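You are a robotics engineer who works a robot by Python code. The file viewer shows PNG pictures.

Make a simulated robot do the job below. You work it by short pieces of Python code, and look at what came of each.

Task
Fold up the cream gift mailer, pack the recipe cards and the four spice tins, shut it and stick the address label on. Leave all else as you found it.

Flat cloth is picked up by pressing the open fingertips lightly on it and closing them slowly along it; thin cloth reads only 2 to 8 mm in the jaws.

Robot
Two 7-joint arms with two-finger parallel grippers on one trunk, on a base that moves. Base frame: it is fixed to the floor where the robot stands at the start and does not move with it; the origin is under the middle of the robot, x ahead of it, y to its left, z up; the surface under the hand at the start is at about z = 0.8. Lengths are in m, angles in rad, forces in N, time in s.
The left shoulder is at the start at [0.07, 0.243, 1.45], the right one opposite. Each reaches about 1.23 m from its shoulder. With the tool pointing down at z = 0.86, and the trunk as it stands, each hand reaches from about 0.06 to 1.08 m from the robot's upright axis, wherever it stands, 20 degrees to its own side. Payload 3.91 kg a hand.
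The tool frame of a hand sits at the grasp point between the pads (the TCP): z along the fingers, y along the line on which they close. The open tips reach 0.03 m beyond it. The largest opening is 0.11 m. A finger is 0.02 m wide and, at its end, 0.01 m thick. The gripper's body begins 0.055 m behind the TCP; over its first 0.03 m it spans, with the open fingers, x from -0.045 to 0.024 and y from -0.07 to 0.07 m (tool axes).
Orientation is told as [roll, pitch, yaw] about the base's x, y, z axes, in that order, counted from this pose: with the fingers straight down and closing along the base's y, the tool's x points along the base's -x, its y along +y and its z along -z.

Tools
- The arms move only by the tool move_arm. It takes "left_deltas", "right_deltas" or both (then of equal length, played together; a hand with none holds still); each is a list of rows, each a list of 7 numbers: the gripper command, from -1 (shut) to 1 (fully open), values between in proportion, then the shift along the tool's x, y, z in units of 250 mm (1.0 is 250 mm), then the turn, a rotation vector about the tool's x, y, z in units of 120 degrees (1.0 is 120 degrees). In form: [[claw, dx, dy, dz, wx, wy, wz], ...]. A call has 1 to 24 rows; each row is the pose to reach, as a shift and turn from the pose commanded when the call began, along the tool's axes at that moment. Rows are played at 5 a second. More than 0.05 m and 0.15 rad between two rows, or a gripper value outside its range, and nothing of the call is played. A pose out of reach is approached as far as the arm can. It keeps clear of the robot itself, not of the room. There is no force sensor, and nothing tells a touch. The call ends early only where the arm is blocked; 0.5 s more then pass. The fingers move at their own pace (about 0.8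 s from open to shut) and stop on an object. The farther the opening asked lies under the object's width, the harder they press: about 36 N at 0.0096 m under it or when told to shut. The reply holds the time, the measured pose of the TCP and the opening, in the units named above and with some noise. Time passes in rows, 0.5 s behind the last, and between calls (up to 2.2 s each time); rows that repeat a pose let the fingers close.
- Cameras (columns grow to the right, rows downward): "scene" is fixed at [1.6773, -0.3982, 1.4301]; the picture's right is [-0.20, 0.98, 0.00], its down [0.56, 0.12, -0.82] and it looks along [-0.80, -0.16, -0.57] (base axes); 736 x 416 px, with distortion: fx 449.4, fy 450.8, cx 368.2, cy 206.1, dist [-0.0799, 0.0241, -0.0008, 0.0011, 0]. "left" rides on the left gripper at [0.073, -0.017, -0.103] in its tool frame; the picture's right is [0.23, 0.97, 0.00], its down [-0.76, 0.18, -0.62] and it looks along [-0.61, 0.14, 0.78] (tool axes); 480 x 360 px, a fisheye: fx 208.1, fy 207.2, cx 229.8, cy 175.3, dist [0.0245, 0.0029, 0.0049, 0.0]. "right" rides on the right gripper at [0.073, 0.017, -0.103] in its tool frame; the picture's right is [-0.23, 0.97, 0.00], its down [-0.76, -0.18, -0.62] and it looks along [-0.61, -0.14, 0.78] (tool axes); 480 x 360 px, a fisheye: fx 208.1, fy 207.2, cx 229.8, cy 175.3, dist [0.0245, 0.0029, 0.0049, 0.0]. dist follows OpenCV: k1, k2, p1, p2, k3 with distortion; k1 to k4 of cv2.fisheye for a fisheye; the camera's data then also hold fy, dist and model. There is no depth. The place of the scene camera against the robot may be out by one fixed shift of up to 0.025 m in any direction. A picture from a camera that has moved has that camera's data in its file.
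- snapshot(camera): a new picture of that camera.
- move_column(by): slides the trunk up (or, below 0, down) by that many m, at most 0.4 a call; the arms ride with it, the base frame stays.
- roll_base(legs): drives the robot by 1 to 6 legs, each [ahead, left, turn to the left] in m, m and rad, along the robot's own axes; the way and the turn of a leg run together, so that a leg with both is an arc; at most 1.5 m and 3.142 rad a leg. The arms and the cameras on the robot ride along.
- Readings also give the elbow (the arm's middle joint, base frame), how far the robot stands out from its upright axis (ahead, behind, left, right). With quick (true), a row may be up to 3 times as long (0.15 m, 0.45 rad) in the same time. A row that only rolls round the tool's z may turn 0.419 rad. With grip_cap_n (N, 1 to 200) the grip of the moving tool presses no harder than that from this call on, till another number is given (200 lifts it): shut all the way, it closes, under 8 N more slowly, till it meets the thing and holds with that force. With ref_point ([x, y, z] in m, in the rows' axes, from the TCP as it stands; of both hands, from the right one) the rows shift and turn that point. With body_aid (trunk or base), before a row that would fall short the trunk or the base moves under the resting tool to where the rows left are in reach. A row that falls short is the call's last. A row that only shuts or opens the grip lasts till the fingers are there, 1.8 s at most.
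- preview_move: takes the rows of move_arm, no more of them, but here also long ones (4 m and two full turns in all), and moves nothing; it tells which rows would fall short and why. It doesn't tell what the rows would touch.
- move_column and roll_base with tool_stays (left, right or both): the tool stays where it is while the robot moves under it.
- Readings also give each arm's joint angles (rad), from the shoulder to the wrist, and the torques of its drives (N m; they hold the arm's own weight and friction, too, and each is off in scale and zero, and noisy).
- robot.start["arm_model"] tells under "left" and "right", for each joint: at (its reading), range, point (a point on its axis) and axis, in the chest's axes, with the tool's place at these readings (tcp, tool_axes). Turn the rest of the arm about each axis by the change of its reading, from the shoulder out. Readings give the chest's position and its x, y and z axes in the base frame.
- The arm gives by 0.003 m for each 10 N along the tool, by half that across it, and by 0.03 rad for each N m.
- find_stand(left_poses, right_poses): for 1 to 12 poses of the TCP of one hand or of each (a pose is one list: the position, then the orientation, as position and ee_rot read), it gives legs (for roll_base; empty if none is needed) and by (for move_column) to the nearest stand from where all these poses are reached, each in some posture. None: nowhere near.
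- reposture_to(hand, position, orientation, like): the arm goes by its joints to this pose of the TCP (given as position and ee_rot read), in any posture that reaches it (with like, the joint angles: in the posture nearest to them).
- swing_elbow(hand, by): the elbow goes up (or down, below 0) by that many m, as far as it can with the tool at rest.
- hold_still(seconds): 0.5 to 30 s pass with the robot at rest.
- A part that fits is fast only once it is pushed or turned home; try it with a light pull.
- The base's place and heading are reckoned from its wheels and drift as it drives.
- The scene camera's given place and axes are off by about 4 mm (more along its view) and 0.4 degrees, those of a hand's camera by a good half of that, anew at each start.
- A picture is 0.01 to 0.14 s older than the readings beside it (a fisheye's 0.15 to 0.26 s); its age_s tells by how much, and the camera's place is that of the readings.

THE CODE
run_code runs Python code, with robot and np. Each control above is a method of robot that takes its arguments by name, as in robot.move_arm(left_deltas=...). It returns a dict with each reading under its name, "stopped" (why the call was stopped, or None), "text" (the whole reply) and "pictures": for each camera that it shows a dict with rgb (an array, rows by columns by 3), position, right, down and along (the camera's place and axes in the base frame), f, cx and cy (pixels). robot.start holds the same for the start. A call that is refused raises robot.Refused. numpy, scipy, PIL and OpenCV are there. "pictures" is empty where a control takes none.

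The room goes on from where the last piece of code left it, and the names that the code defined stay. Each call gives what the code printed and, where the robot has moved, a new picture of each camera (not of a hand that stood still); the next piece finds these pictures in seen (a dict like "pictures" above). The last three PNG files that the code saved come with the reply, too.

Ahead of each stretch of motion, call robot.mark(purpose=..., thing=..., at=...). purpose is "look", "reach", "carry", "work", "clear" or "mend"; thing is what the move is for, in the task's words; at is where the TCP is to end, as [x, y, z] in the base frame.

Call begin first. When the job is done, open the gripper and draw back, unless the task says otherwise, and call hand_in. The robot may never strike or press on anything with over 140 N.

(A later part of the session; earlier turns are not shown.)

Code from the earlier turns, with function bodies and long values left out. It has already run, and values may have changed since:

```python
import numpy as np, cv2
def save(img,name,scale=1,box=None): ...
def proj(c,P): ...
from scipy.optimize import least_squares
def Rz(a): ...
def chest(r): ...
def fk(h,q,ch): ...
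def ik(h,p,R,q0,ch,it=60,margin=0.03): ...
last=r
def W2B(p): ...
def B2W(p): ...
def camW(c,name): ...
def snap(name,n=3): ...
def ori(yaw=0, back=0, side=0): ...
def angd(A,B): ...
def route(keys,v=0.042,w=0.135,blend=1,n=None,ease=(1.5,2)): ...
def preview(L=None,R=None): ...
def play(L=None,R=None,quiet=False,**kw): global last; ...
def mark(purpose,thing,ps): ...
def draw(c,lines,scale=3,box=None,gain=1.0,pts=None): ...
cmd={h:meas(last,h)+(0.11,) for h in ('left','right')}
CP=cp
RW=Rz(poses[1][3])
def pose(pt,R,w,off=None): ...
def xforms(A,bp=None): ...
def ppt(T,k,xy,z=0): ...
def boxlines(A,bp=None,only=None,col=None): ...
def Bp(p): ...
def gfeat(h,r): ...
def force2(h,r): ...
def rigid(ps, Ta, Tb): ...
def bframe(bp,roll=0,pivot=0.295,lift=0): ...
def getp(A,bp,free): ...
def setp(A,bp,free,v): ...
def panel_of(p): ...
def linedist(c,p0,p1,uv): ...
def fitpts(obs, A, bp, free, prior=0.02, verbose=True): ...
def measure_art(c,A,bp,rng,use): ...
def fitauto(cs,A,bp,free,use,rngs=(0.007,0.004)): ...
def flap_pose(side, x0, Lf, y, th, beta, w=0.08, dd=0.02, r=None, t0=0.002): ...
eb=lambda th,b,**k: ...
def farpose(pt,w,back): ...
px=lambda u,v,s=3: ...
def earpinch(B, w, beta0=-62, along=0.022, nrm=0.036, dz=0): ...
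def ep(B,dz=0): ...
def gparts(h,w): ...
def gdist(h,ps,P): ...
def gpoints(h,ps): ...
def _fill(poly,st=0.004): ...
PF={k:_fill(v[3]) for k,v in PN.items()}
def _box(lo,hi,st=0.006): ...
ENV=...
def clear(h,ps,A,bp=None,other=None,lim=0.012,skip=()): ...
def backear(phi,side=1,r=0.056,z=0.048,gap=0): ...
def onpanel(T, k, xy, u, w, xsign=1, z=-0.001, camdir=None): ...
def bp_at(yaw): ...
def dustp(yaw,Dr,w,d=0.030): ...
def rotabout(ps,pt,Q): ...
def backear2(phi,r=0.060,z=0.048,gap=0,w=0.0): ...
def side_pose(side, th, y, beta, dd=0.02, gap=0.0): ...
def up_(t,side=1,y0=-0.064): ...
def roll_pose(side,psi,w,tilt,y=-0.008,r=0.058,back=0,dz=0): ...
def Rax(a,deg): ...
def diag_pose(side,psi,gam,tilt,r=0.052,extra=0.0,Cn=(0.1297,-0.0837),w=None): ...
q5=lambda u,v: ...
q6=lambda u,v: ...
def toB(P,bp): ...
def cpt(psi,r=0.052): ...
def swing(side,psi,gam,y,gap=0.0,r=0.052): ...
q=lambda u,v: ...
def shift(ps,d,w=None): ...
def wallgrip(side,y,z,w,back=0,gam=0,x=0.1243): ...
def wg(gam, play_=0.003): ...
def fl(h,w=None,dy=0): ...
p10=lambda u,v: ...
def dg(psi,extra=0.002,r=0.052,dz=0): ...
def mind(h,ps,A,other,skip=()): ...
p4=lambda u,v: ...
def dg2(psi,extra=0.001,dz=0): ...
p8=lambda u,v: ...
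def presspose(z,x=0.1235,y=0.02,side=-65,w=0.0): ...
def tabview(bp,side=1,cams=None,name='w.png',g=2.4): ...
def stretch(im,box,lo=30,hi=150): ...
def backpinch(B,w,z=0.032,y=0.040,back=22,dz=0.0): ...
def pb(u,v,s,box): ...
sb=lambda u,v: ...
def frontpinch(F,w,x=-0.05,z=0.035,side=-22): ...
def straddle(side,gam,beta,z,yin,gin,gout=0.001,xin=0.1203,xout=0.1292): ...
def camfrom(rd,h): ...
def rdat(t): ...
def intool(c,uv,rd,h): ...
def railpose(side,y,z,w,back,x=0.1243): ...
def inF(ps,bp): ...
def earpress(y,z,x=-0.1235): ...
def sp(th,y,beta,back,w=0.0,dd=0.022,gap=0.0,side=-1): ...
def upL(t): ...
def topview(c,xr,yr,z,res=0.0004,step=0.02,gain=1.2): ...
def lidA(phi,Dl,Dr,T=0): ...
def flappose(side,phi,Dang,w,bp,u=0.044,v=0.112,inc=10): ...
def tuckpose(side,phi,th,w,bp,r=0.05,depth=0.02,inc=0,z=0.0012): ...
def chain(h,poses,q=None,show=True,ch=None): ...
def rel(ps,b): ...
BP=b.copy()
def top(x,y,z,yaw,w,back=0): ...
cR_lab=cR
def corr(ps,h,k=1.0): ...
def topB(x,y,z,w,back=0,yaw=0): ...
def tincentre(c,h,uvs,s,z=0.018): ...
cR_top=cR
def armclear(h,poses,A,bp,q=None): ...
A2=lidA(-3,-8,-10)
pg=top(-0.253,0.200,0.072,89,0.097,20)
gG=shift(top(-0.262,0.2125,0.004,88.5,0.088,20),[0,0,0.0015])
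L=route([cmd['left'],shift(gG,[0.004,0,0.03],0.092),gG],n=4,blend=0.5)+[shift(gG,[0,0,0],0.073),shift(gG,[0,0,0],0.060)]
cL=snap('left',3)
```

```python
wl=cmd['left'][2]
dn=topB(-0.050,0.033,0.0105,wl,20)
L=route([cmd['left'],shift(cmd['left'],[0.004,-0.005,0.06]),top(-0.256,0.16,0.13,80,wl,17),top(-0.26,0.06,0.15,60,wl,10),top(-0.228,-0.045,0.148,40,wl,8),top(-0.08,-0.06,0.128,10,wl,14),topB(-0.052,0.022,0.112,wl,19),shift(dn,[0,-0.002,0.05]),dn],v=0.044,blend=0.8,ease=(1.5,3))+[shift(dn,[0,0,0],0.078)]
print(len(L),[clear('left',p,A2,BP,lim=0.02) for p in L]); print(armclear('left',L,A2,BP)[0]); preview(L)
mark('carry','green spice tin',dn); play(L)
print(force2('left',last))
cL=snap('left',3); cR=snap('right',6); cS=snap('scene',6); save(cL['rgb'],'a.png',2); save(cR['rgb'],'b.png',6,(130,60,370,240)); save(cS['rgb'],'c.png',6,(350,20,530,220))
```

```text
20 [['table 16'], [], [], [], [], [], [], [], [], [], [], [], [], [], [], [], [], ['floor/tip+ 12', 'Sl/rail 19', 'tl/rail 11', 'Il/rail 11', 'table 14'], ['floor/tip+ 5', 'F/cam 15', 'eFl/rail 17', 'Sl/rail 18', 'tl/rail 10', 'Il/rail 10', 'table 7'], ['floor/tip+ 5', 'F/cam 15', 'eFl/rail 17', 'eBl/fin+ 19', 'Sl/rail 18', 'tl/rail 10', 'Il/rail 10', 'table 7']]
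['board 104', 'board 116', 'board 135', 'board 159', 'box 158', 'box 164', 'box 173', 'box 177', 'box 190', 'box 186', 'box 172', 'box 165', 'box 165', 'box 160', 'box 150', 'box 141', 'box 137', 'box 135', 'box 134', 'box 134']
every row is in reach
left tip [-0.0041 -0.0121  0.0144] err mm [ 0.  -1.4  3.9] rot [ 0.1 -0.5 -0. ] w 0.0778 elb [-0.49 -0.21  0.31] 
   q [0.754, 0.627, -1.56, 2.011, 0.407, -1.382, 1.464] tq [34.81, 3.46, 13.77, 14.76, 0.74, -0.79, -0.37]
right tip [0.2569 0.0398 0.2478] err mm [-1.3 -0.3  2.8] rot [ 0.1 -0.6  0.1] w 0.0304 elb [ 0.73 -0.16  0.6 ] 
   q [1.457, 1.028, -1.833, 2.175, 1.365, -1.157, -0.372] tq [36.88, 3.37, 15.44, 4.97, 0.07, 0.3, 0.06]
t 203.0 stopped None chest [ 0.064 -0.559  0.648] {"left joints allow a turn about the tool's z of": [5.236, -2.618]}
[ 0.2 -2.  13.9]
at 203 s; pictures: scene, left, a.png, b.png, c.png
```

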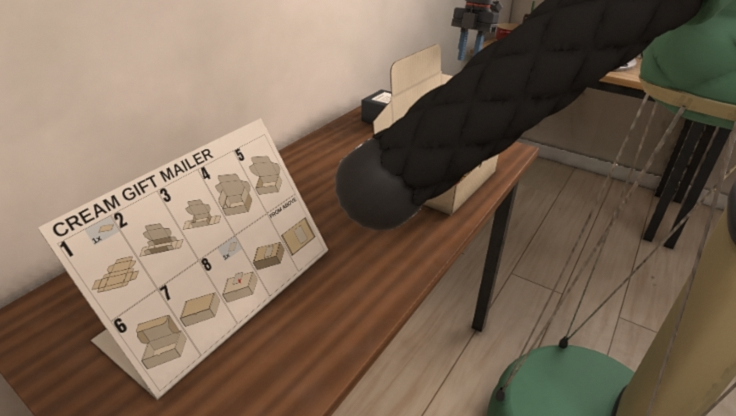

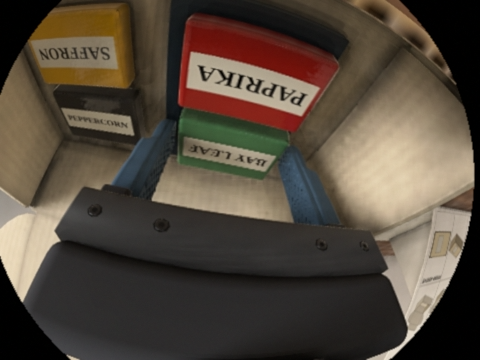

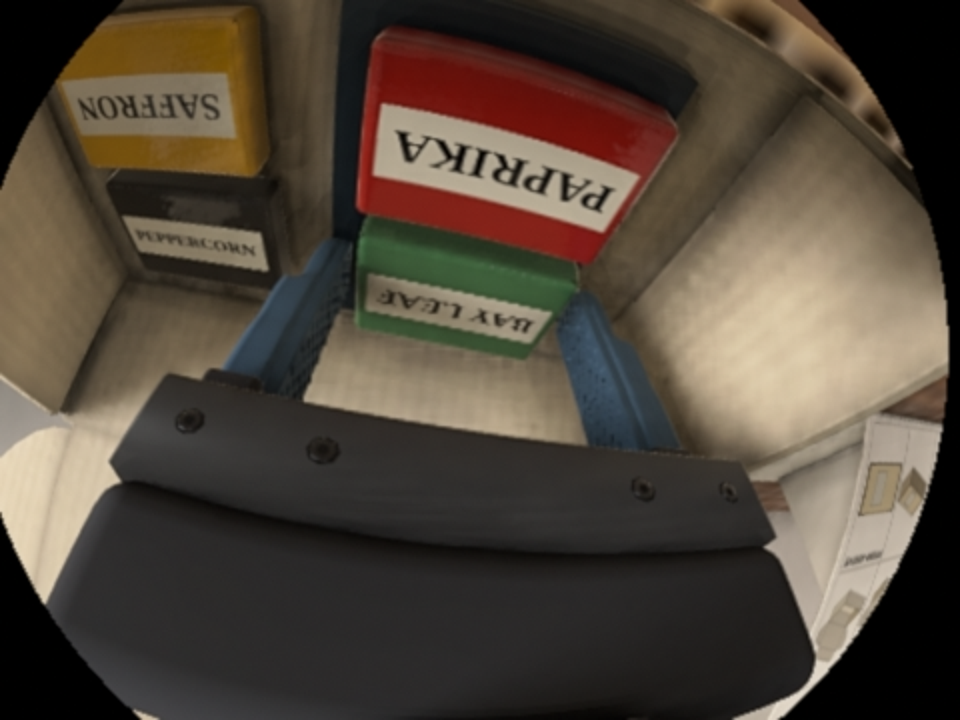

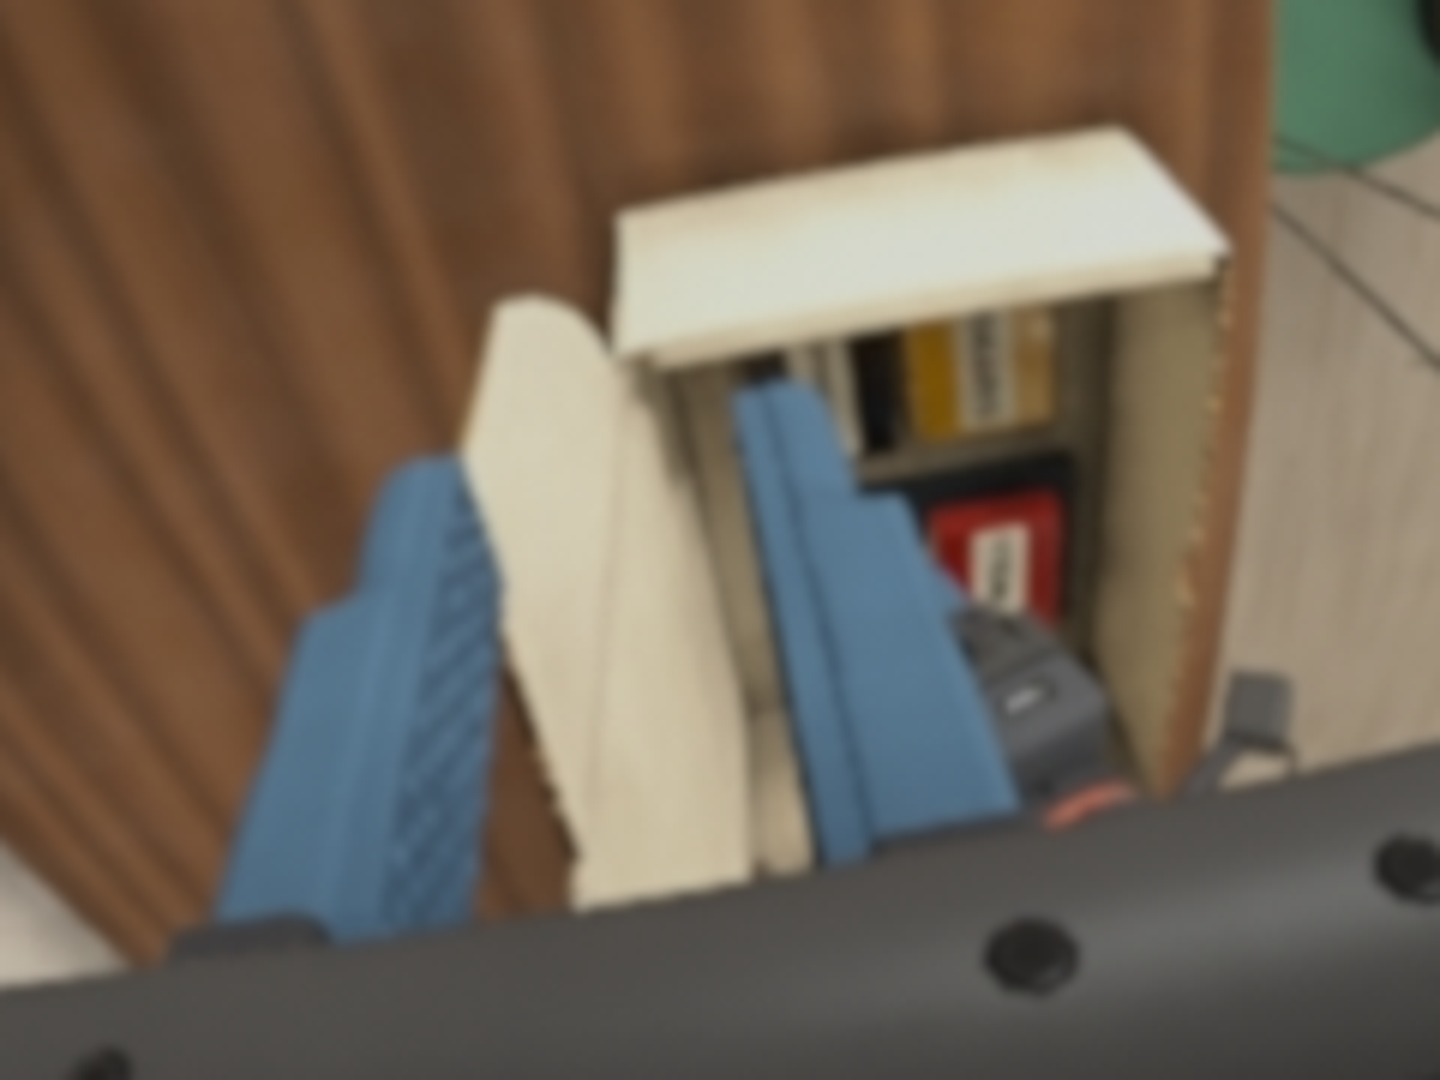

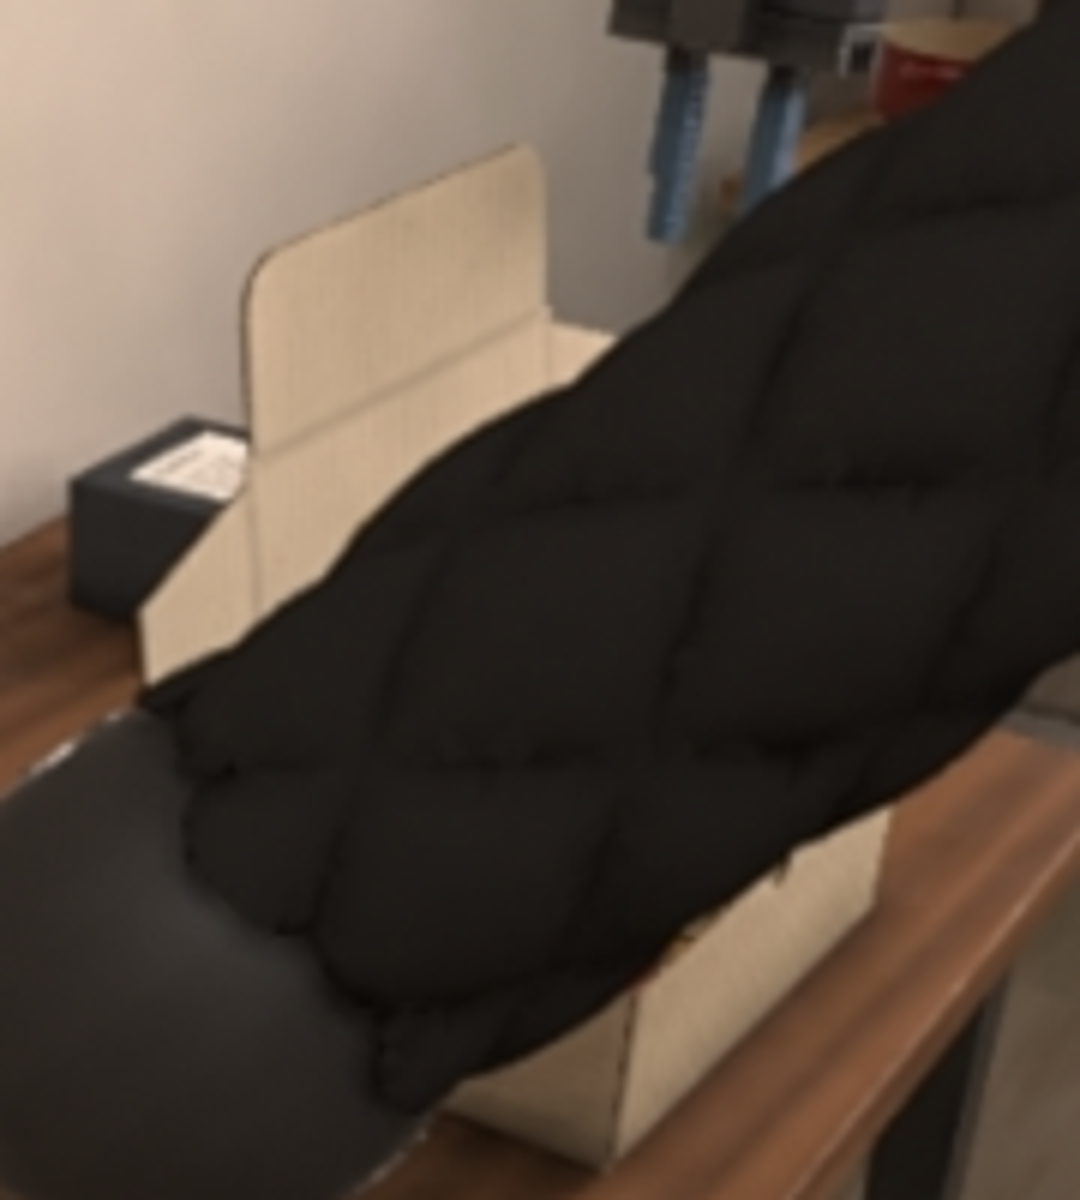

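```python
wL=pose([-0.168,0.052,0.243],Rz(BP[3])@ori(-90,0,-10),0.034)
L=route([cmd['left'],topB(-0.05,0.015,0.10,0.078,17),top(-0.10,-0.05,0.17,-32,0.06,9),top(-0.165,0.0,0.228,-70,0.04,8),wL],n=15,blend=0.7)
print([clear('left',p,A2,BP,lim=0.015) for p in L]); print(armclear('left',L,A2,BP)); preview(L)
print(max(angd(a[1],b[1]) for a,b in zip(L[:-1],L[1:])))
mark('reach','cream gift mailer: left dust flap',wL); play(L)
cL=snap('left',6); cR=snap('right',6); cS=snap('scene',6)
save(draw(cL,boxlines(A2,BP),3),'a.png'); save(draw(cR,boxlines(A2,BP),6,(130,60,370,240)),'b.png'); save(draw(cS,boxlines(A2,BP),6,(350,20,530,220)),'c.png')
```

```text
[['tl/fin+ 14', 'Il/fin+ 14'], [], [], [], [], [], [], [], [], [], [], [], [], [], []]
(['box 136', 'box 142', 'box 146', 'box 144', 'box 145', 'box 151', 'box 160', 'box 164', 'box 170', 'box 179', 'box 190', 'box 198', 'box 200', 'box 204', 'box 206'], array([ 1.2285,  0.9668, -1.5517,  2.0741,  1.3542, -1.2838, -0.4916]))
every row is in reach
0.14147248339041957
left tip [-0.168   0.0516  0.2424] err mm [ 0.1 -0.4 -0.6] rot [0.1 0.2 0.2] w 0.035 elb [-0.62 -0.22  0.54] 
   q [1.215, 0.984, -1.536, 2.107, 1.335, -1.29, -0.475] tq [46.69, 2.77, 22.87, 11.77, 0.41, -0.49, -0.23]
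right tip [0.2544 0.0394 0.2485] err mm [-3.9 -0.6  3.5] rot [ 0.1 -0.6  0.1] w 0.0304 elb [ 0.73 -0.16  0.6 ] 
   q [1.459, 1.03, -1.833, 2.178, 1.363, -1.157, -0.37] tq [36.73, 3.78, 15.58, 4.62, 0.09, 0.32, 0.05]
t 207.0 stopped None chest [ 0.063 -0.558  0.649] {"left joints allow a turn about the tool's z of": [2.443, -3.491]}
at 207 s; pictures: scene, left, a.png, b.png, c.png
```

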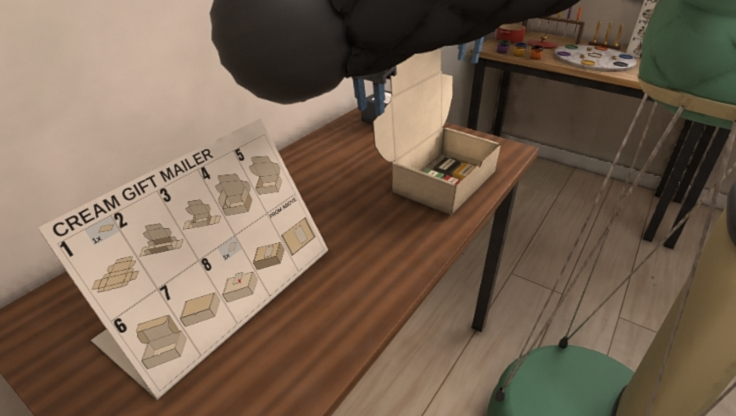

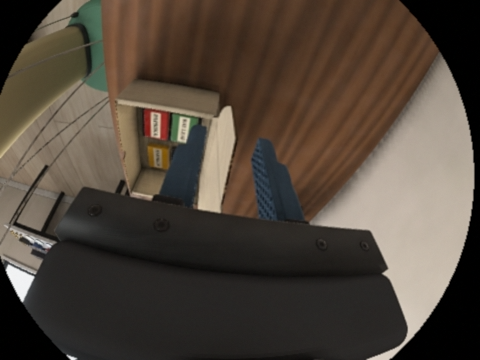

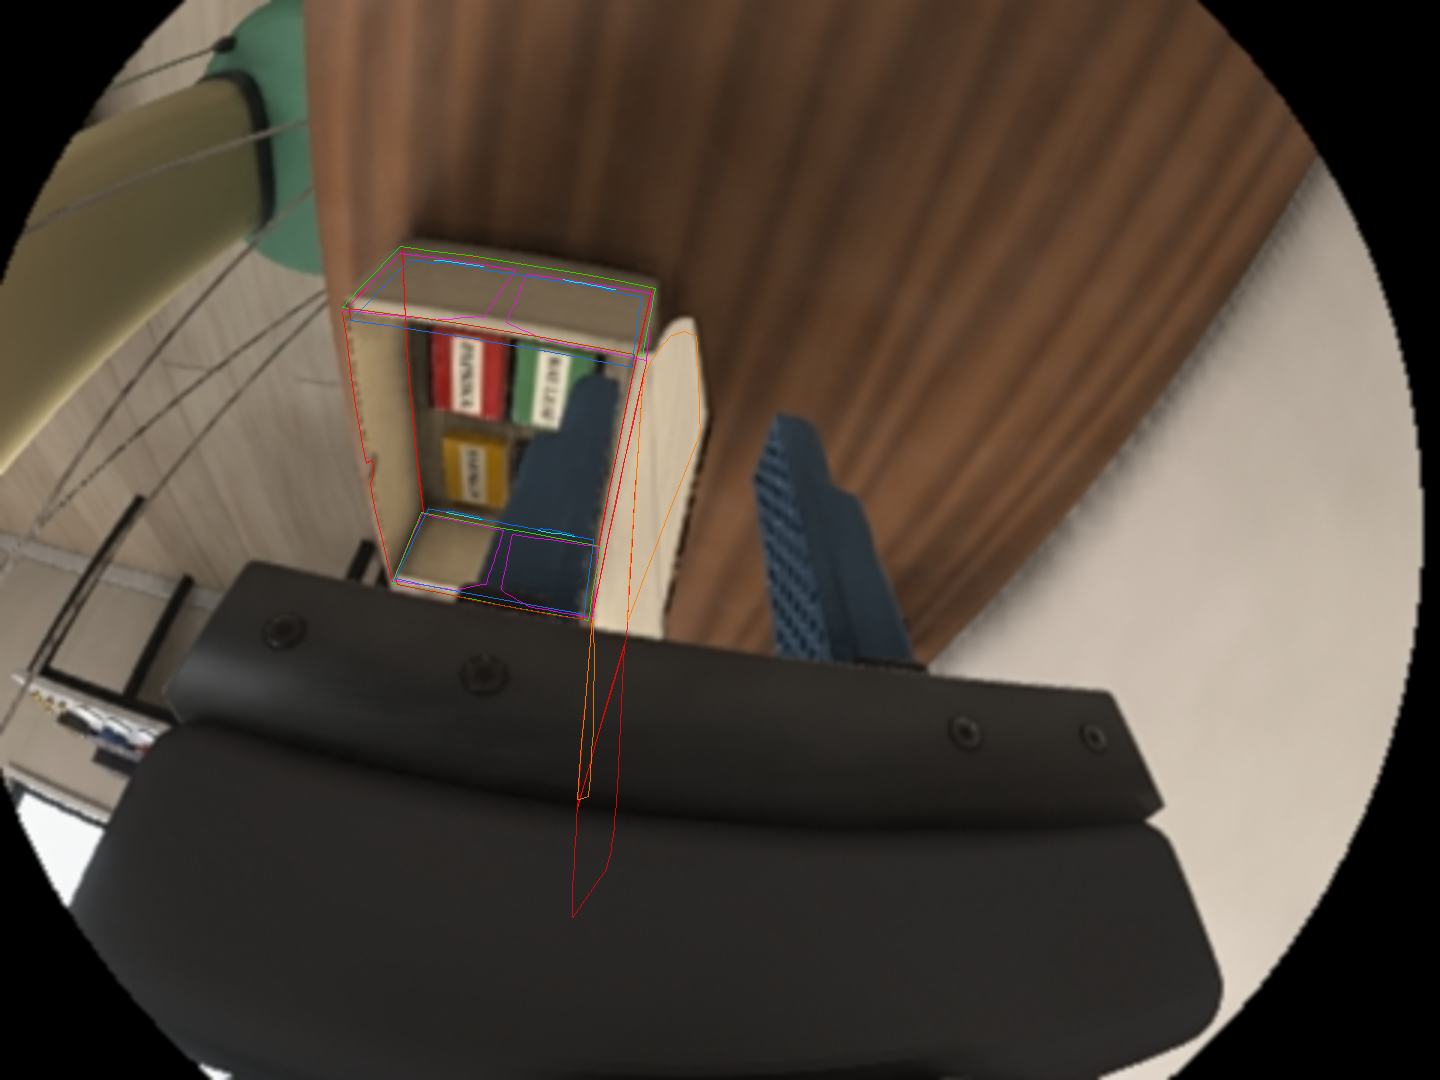

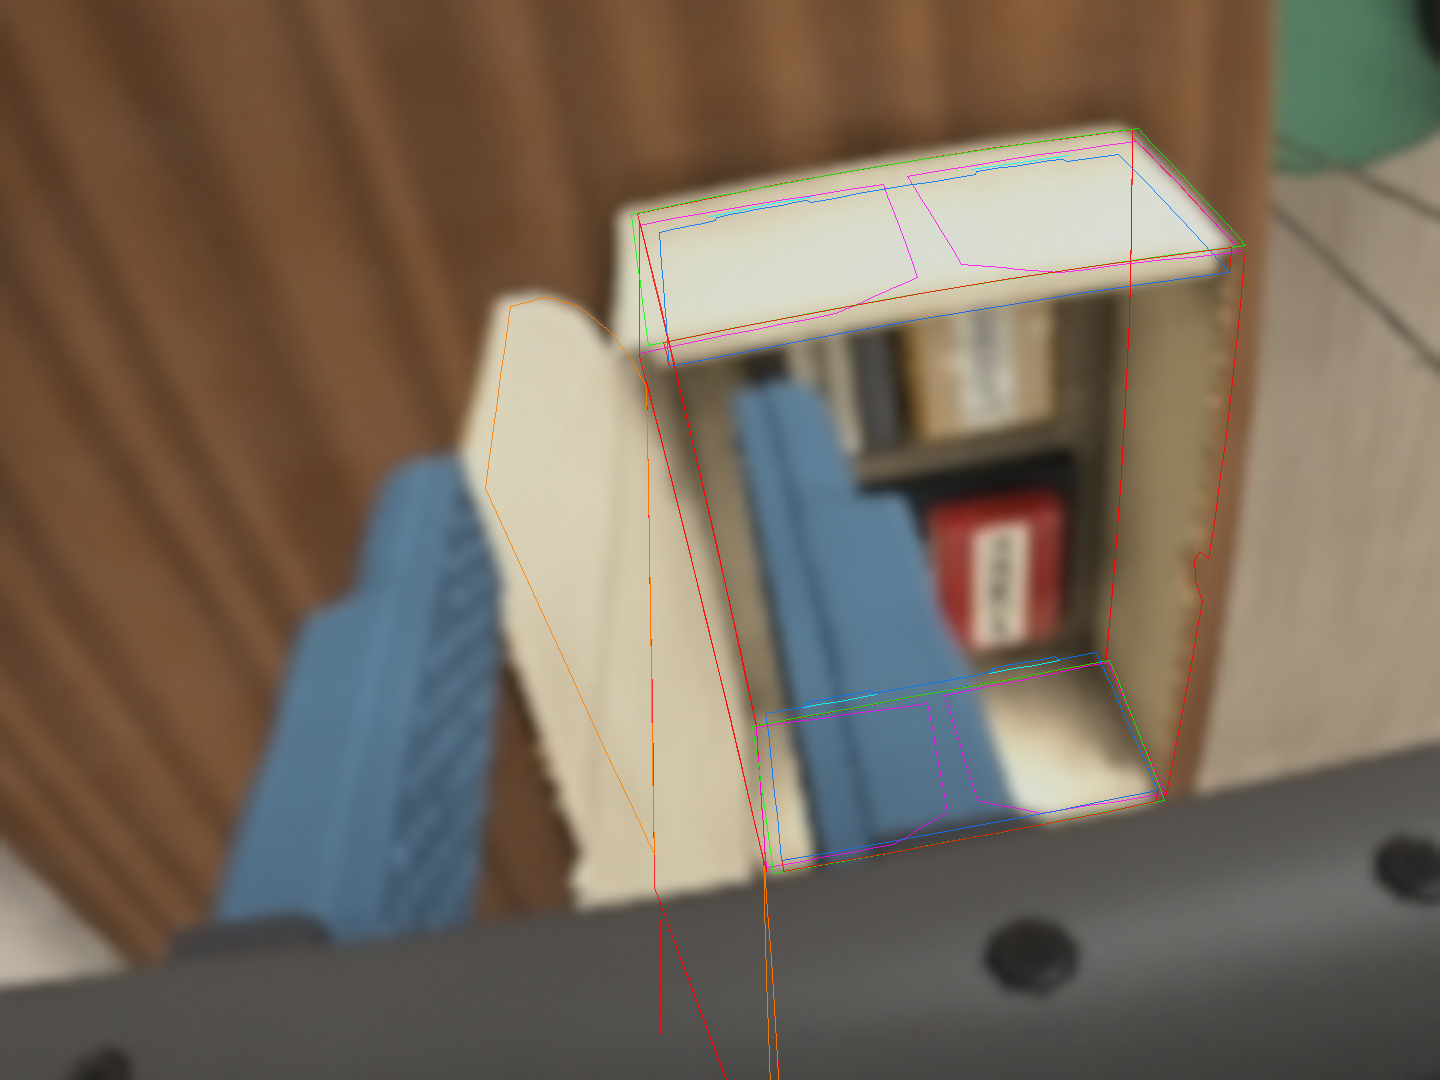

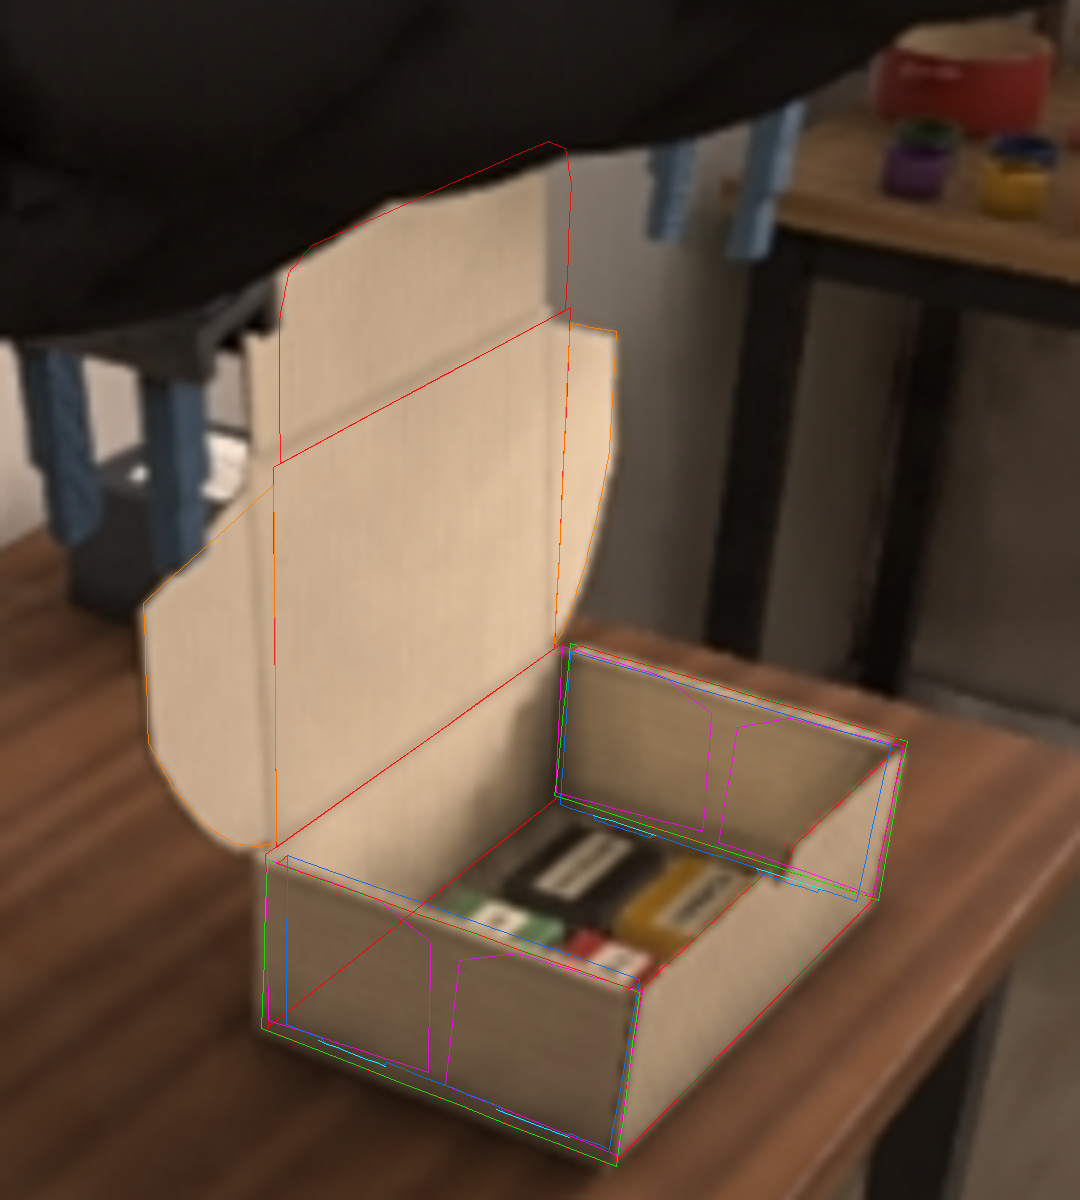

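```python
def shc(c,d): c=dict(c); c['position']=c['position']+d; return c
def fitm(obs,A,bp,free,cams,sig=0.003,prior=0.05,verbose=True):
    # obs: (camname,panel,xy|xyz|line,uv); hand cameras may be shifted (their arm's frame error)
    v0=np.r_[getp(A,bp,free),np.zeros(6)]; n=len(free)
    def f(v):
        a,b=setp(A,bp,free,v[:n]); T=xforms(a,b); C=dict(cams)
        if 'L' in C: C['L']=shc(C['L'],v[n:n+3])
        if 'R' in C: C['R']=shc(C['R'],v[n+3:])
        R=[]
        for c,k,xy,uv in obs:
            xy=np.array(xy,float); P=(np.c_[np.atleast_2d(xy),np.zeros(len(np.atleast_2d(xy)))][:,:3]@T[k][0].T+T[k][1])
            R.append([linedist(C[c],P[0],P[1],uv)] if xy.ndim==2 else proj(C[c],P[0])-uv)
        return np.concatenate(R+[prior*(v-v0)[:n]/np.array([0.003 if k in ('x','y','z') else 0.03 for k in free]),0.7*v[n:]/sig])
    s=least_squares(f,v0,loss='soft_l1',x_scale=0.01); a,b=setp(A,bp,free,s.x[:n])
    if verbose: print('res',f(s.x)[:-n-6].round(1),'\n',b,{k:round(a[k],1) for k in free if k in a},'dL',s.x[n:n+3].round(4),'dR',s.x[n+3:].round(4))
    return a,b,s.x[n:n+3],s.x[n+3:]
S6=lambda u,v:pb(u,v,6,(350,20)); R6=lambda u,v:pb(u,v,6,(130,60))
XO=0.130; ZT=0.0785; ZB=-0.002; YO=0.0832
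obs=[('S','lid',(-0.115,0.3212),S6(252,457)),('S','lid',(0.117,0.3212),S6(550,307)),('S','Dl',(-0.189,0.29),S6(141,607)),('S','Dr',(0.189,0.29),S6(615,333)),('S','Dl',(-0.189,0.234),S6(148,742)),
 ('S','floor',(-XO,-YO,ZB),S6(607,1168)),('S','floor',(XO,-YO,ZB),S6(874,905)),('S','floor',(-XO,-YO,ZT),S6(632,990)),('S','floor',(XO,-YO,ZT),S6(902,742)),('S','floor',(-XO,YO,ZT),S6(255,857)),('S','floor',(-XO,YO,ZB),S6(255,1025)),
 ('S','T',((-0.09,0.397),(0.09,0.397)),S6(400,195)),('S','T',((-0.112,0.33),(-0.112,0.37)),S6(245,330)),('S','T',((0.112,0.33),(0.112,0.37)),S6(545,200)),
 ('L','Dl',(-0.189,0.29),px(708,412)),('L','Dl',(-0.189,0.234),px(692,319)),('L','Dl',((-0.189,0.29),(-0.117,0.314)),px(668,600)),
 ('L','floor',(-XO,YO,ZB),px(657,281)),('L','floor',(-XO,-YO,ZB),px(402,239)),('L','floor',(-XO,-YO,ZT),px(346,298)),('L','floor',(-XO,YO,ZT),px(645,349)),
 ('R','Dr',(0.189,0.29),R6(462,452)),('R','Dr',(0.189,0.234),R6(496,300)),('R','Dr',((0.189,0.29),(0.117,0.314)),R6(560,800)),
 ('R','floor',(XO,YO,ZB),R6(620,212)),('R','floor',(XO,-YO,ZB),R6(1120,125)),('R','floor',(XO,-YO,ZT),R6(1230,245)),('R','floor',(XO,YO,ZT),R6(615,350))]
a,b,dL,dR=fitm(obs,dict(A2,T=0),BP,['x','y','w','B','lid','Dl','Dr','T'],{'S':cS,'L':cL,'R':cR})
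save(draw(shc(cL,dL),boxlines(a,b)+[(l+dL,c) for l,c in fl('left')],6,(100,60,340,240)),'a.png'); save(draw(shc(cR,dR),boxlines(a,b)+[(l+dR,c) for l,c in fl('right')],6,(130,60,370,240)),'b.png'); save(draw(cS,boxlines(a,b)+fl('left')+fl('right'),6,(350,20,530,220)),'c.png')
```

```text
res [-0.8  0.3 -0.9 -0.7 -0.2 -0.8  0.  -0.4  0.1  0.2  0.1  0.4  0.2 -0.8 -0.3  0.9  0.4 -0.2  0.9  1.  -0.2  1.   0.7 -0.8  0.2 -1.5  2.3  1.   1.8 -1.   0.7
 -0.7  0.6 -0.7  0.  -0.8  0.6 -1.2 -0.1  5.   0.5  0.3 -0.4 -0.5 -0.6  0.3 -0.3 -0.6 -1.1  2.6 -2.1] 
 [ 0.047  -0.0404  0.002   0.0129] {'B': 82.0, 'lid': 3.3, 'Dl': 1.1, 'Dr': -1.7, 'T': 1.7} dL [0.004  0.002  0.0018] dR [ 0.0018 -0.0021  0.0019]
at 207 s; pictures: a.png, b.png, c.png
```

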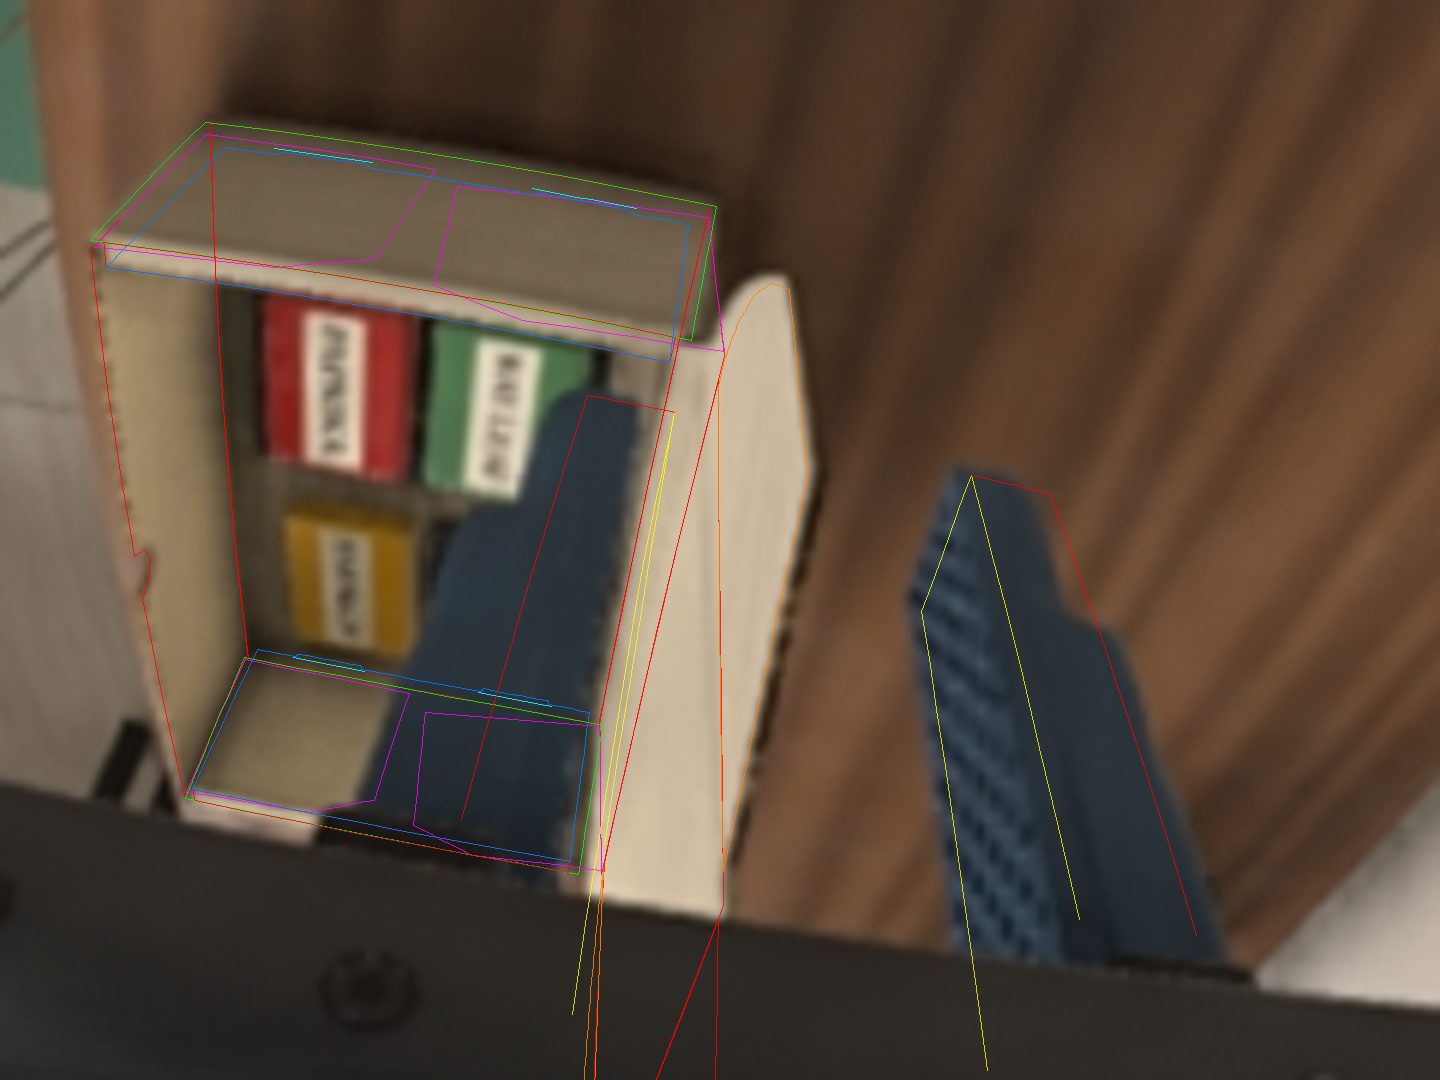

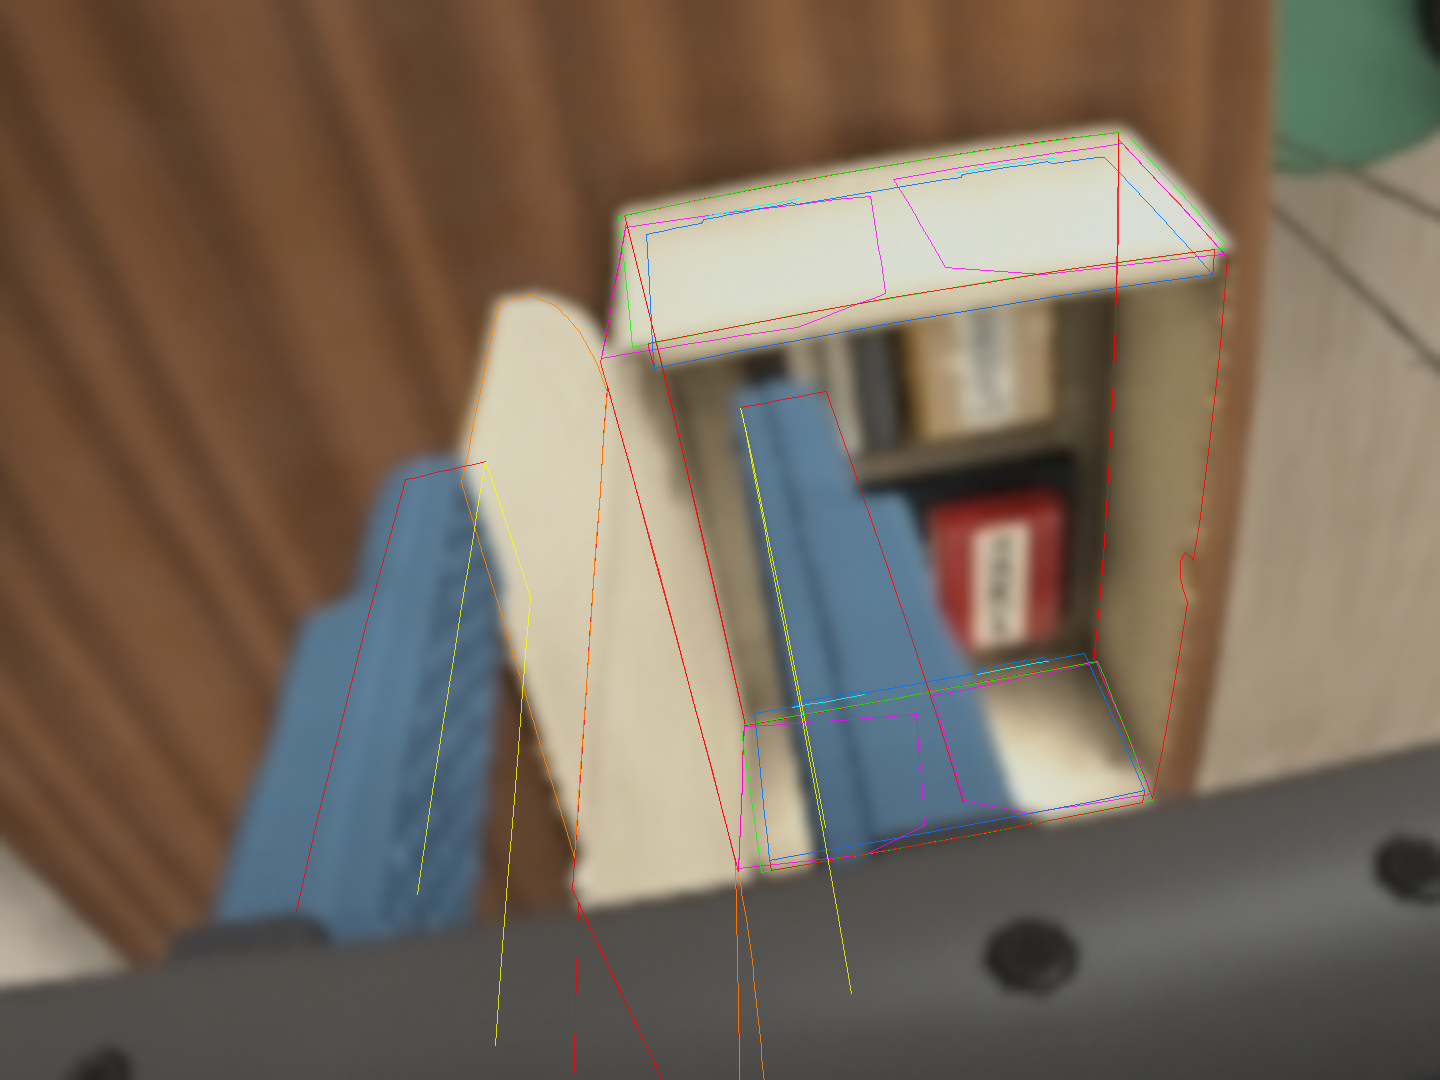

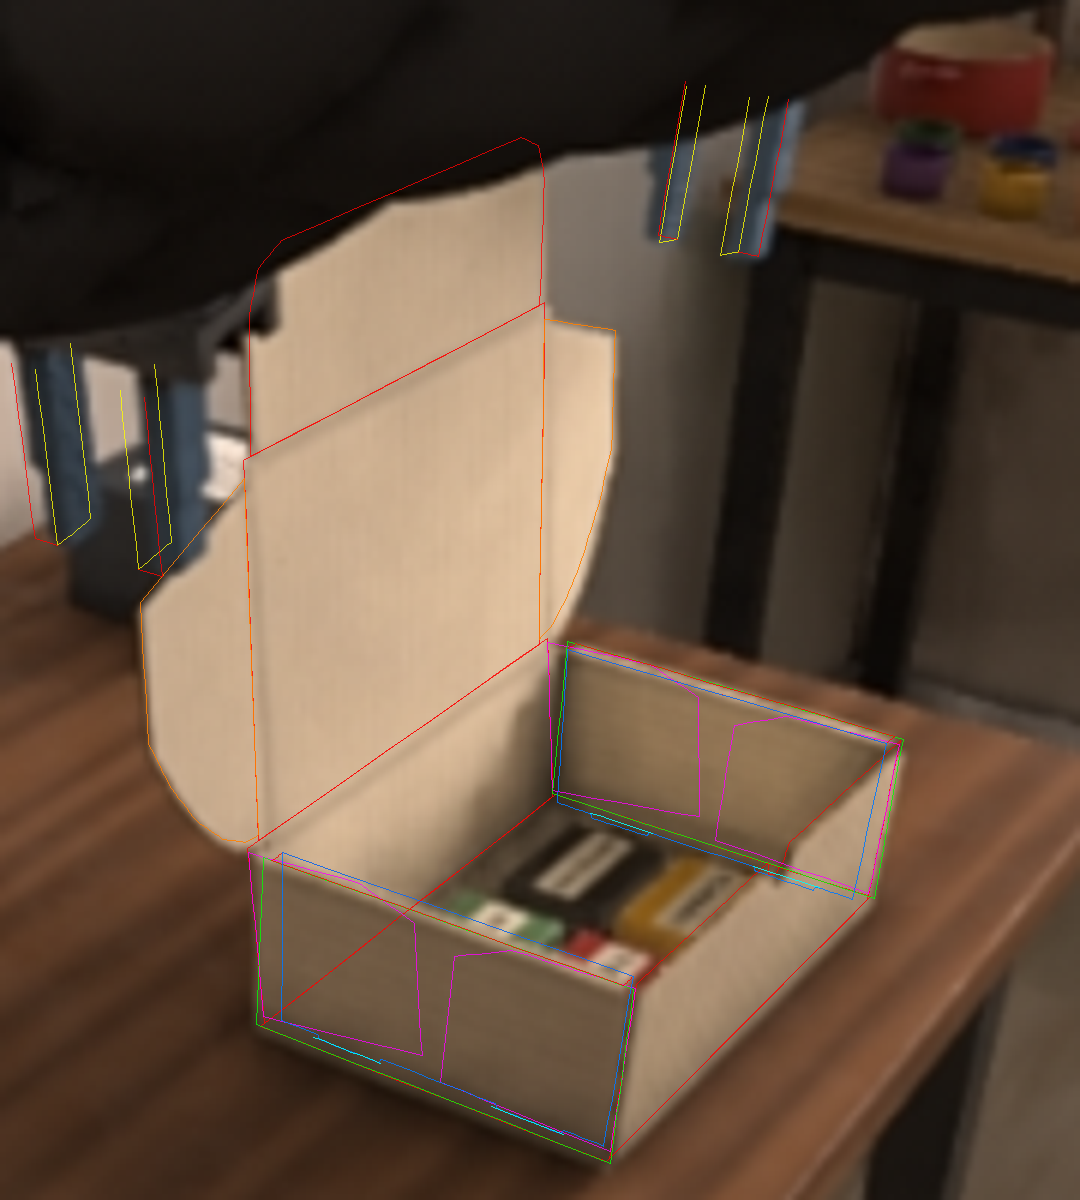

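```python
print(CP)
CP['left']=np.array(CP['left'],float)+[0.0026,0.0009,0,0,0,0]; CP['right']=np.array(CP['right'],float)+[0.0016,0.001,0,0,0,0]
def recal(c): o=camW(c['raw'],c['name']); o['raw']=c['raw']; o['name']=c['name']; return o
cL=recal(cL); cR=recal(cR); cR_top=recal(cR_top); cR_lab=recal(cR_lab)
XO=0.1292; ZT=0.0795
obs=[('S','lid',(-0.115,0.3212),S6(252,457)),('S','lid',(0.117,0.3212),S6(550,307)),('S','Dl',(-0.189,0.29),S6(141,607)),('S','Dr',(0.189,0.29),S6(615,333)),('S','Dl',(-0.189,0.234),S6(148,742)),
 ('S','floor',(-XO,-YO,ZB),S6(607,1168)),('S','floor',(XO,-YO,ZB),S6(874,905)),('S','floor',(-XO,-YO,ZT),S6(632,990)),('S','floor',(XO,-YO,ZT),S6(902,742)),('S','B',(-0.1265,0.162),S6(255,857)),('S','floor',(-XO,YO,ZB),S6(255,1025)),
 ('S','lid',((-0.117,0.17),(-0.117,0.3)),S6(268,780)),('S','lid',((0.117,0.17),(0.117,0.3)),S6(553,600)),
 ('S','T',((-0.112,0.33),(-0.112,0.37)),S6(245,330)),('S','T',((0.112,0.33),(0.112,0.37)),S6(545,200)),
 ('L','Dl',(-0.189,0.29),px(708,412)),('L','Dl',(-0.189,0.234),px(692,319)),('L','Dl',((-0.189,0.29),(-0.117,0.314)),px(668,600)),
 ('L','floor',(-XO,YO,ZB),px(657,281)),('L','floor',(-XO,-YO,ZB),px(402,239)),('L','floor',(-XO,-YO,ZT),px(346,298)),('L','floor',(-XO,YO,ZT),px(645,349)),
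 ('R','Dr',((0.189,0.29),(0.189,0.234)),R6(465,440)),('R','Dr',(0.189,0.234),R6(496,300)),('R','Dr',((0.189,0.29),(0.117,0.314)),R6(560,800)),
 ('R','floor',(XO,YO,ZB),R6(620,212)),('R','floor',(XO,-YO,ZB),R6(1120,125)),('R','floor',(XO,-YO,ZT),R6(1230,245)),('R','B',(0.1265,0.162),R6(617,350))]
a,b,dL,dR=fitm(obs,dict(A2,T=0),BP,['x','y','w','B','lid','Dl','Dr','T'],{'S':cS,'L':cL,'R':cR})
save(draw(shc(cL,dL),boxlines(a,b)+[(l+dL,c) for l,c in fl('left')],6,(100,60,340,240)),'a.png'); save(draw(shc(cR,dR),boxlines(a,b)+[(l+dR,c) for l,c in fl('right')],6,(130,60,370,240)),'b.png'); save(draw(cS,boxlines(a,b)+[(l+dL,c) for l,c in fl('left')]+[(l+dR,c) for l,c in fl('right')],6,(350,20,530,220)),'c.png')
```

```text
{'left': array([-0.0008, -0.002 ,  0.0031,  0.002 ,  0.0009, -0.0018]), 'right': array([-0.0022,  0.0006,  0.0016, -0.0026, -0.0033,  0.0049]), 'scene': array([-0.0025,  0.0079,  0.0041,  0.0031,  0.0001, -0.0017])}
res [-0.7  0.4 -0.6 -0.6 -0.4 -0.7 -0.3 -0.3  0.5  0.4  0.3  0.5  0.3 -0.5  0.   0.6  0.6 -0.2  0.3 -0.7  0.1  1.1  0.4  0.6 -0.4  0.4 -0.5  1.8  0.3  1.1 -1.3
  0.6 -0.6  0.7 -0.8 -0.1 -0.6  0.5 -0.9  0.3  0.6  0.  -0.3 -0.3 -0.5  0.5  0.  -0.2 -0.5  0.3  0.7] 
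 [ 0.0463 -0.0413  0.002   0.0113] {'B': 85.6, 'lid': -2.0, 'Dl': -0.4, 'Dr': -4.1, 'T': 1.6} dL [ 0.0038 -0.0013  0.0019] dR [ 0.0018 -0.0014  0.001 ]
at 207 s; pictures: a.png, b.png, c.png
```

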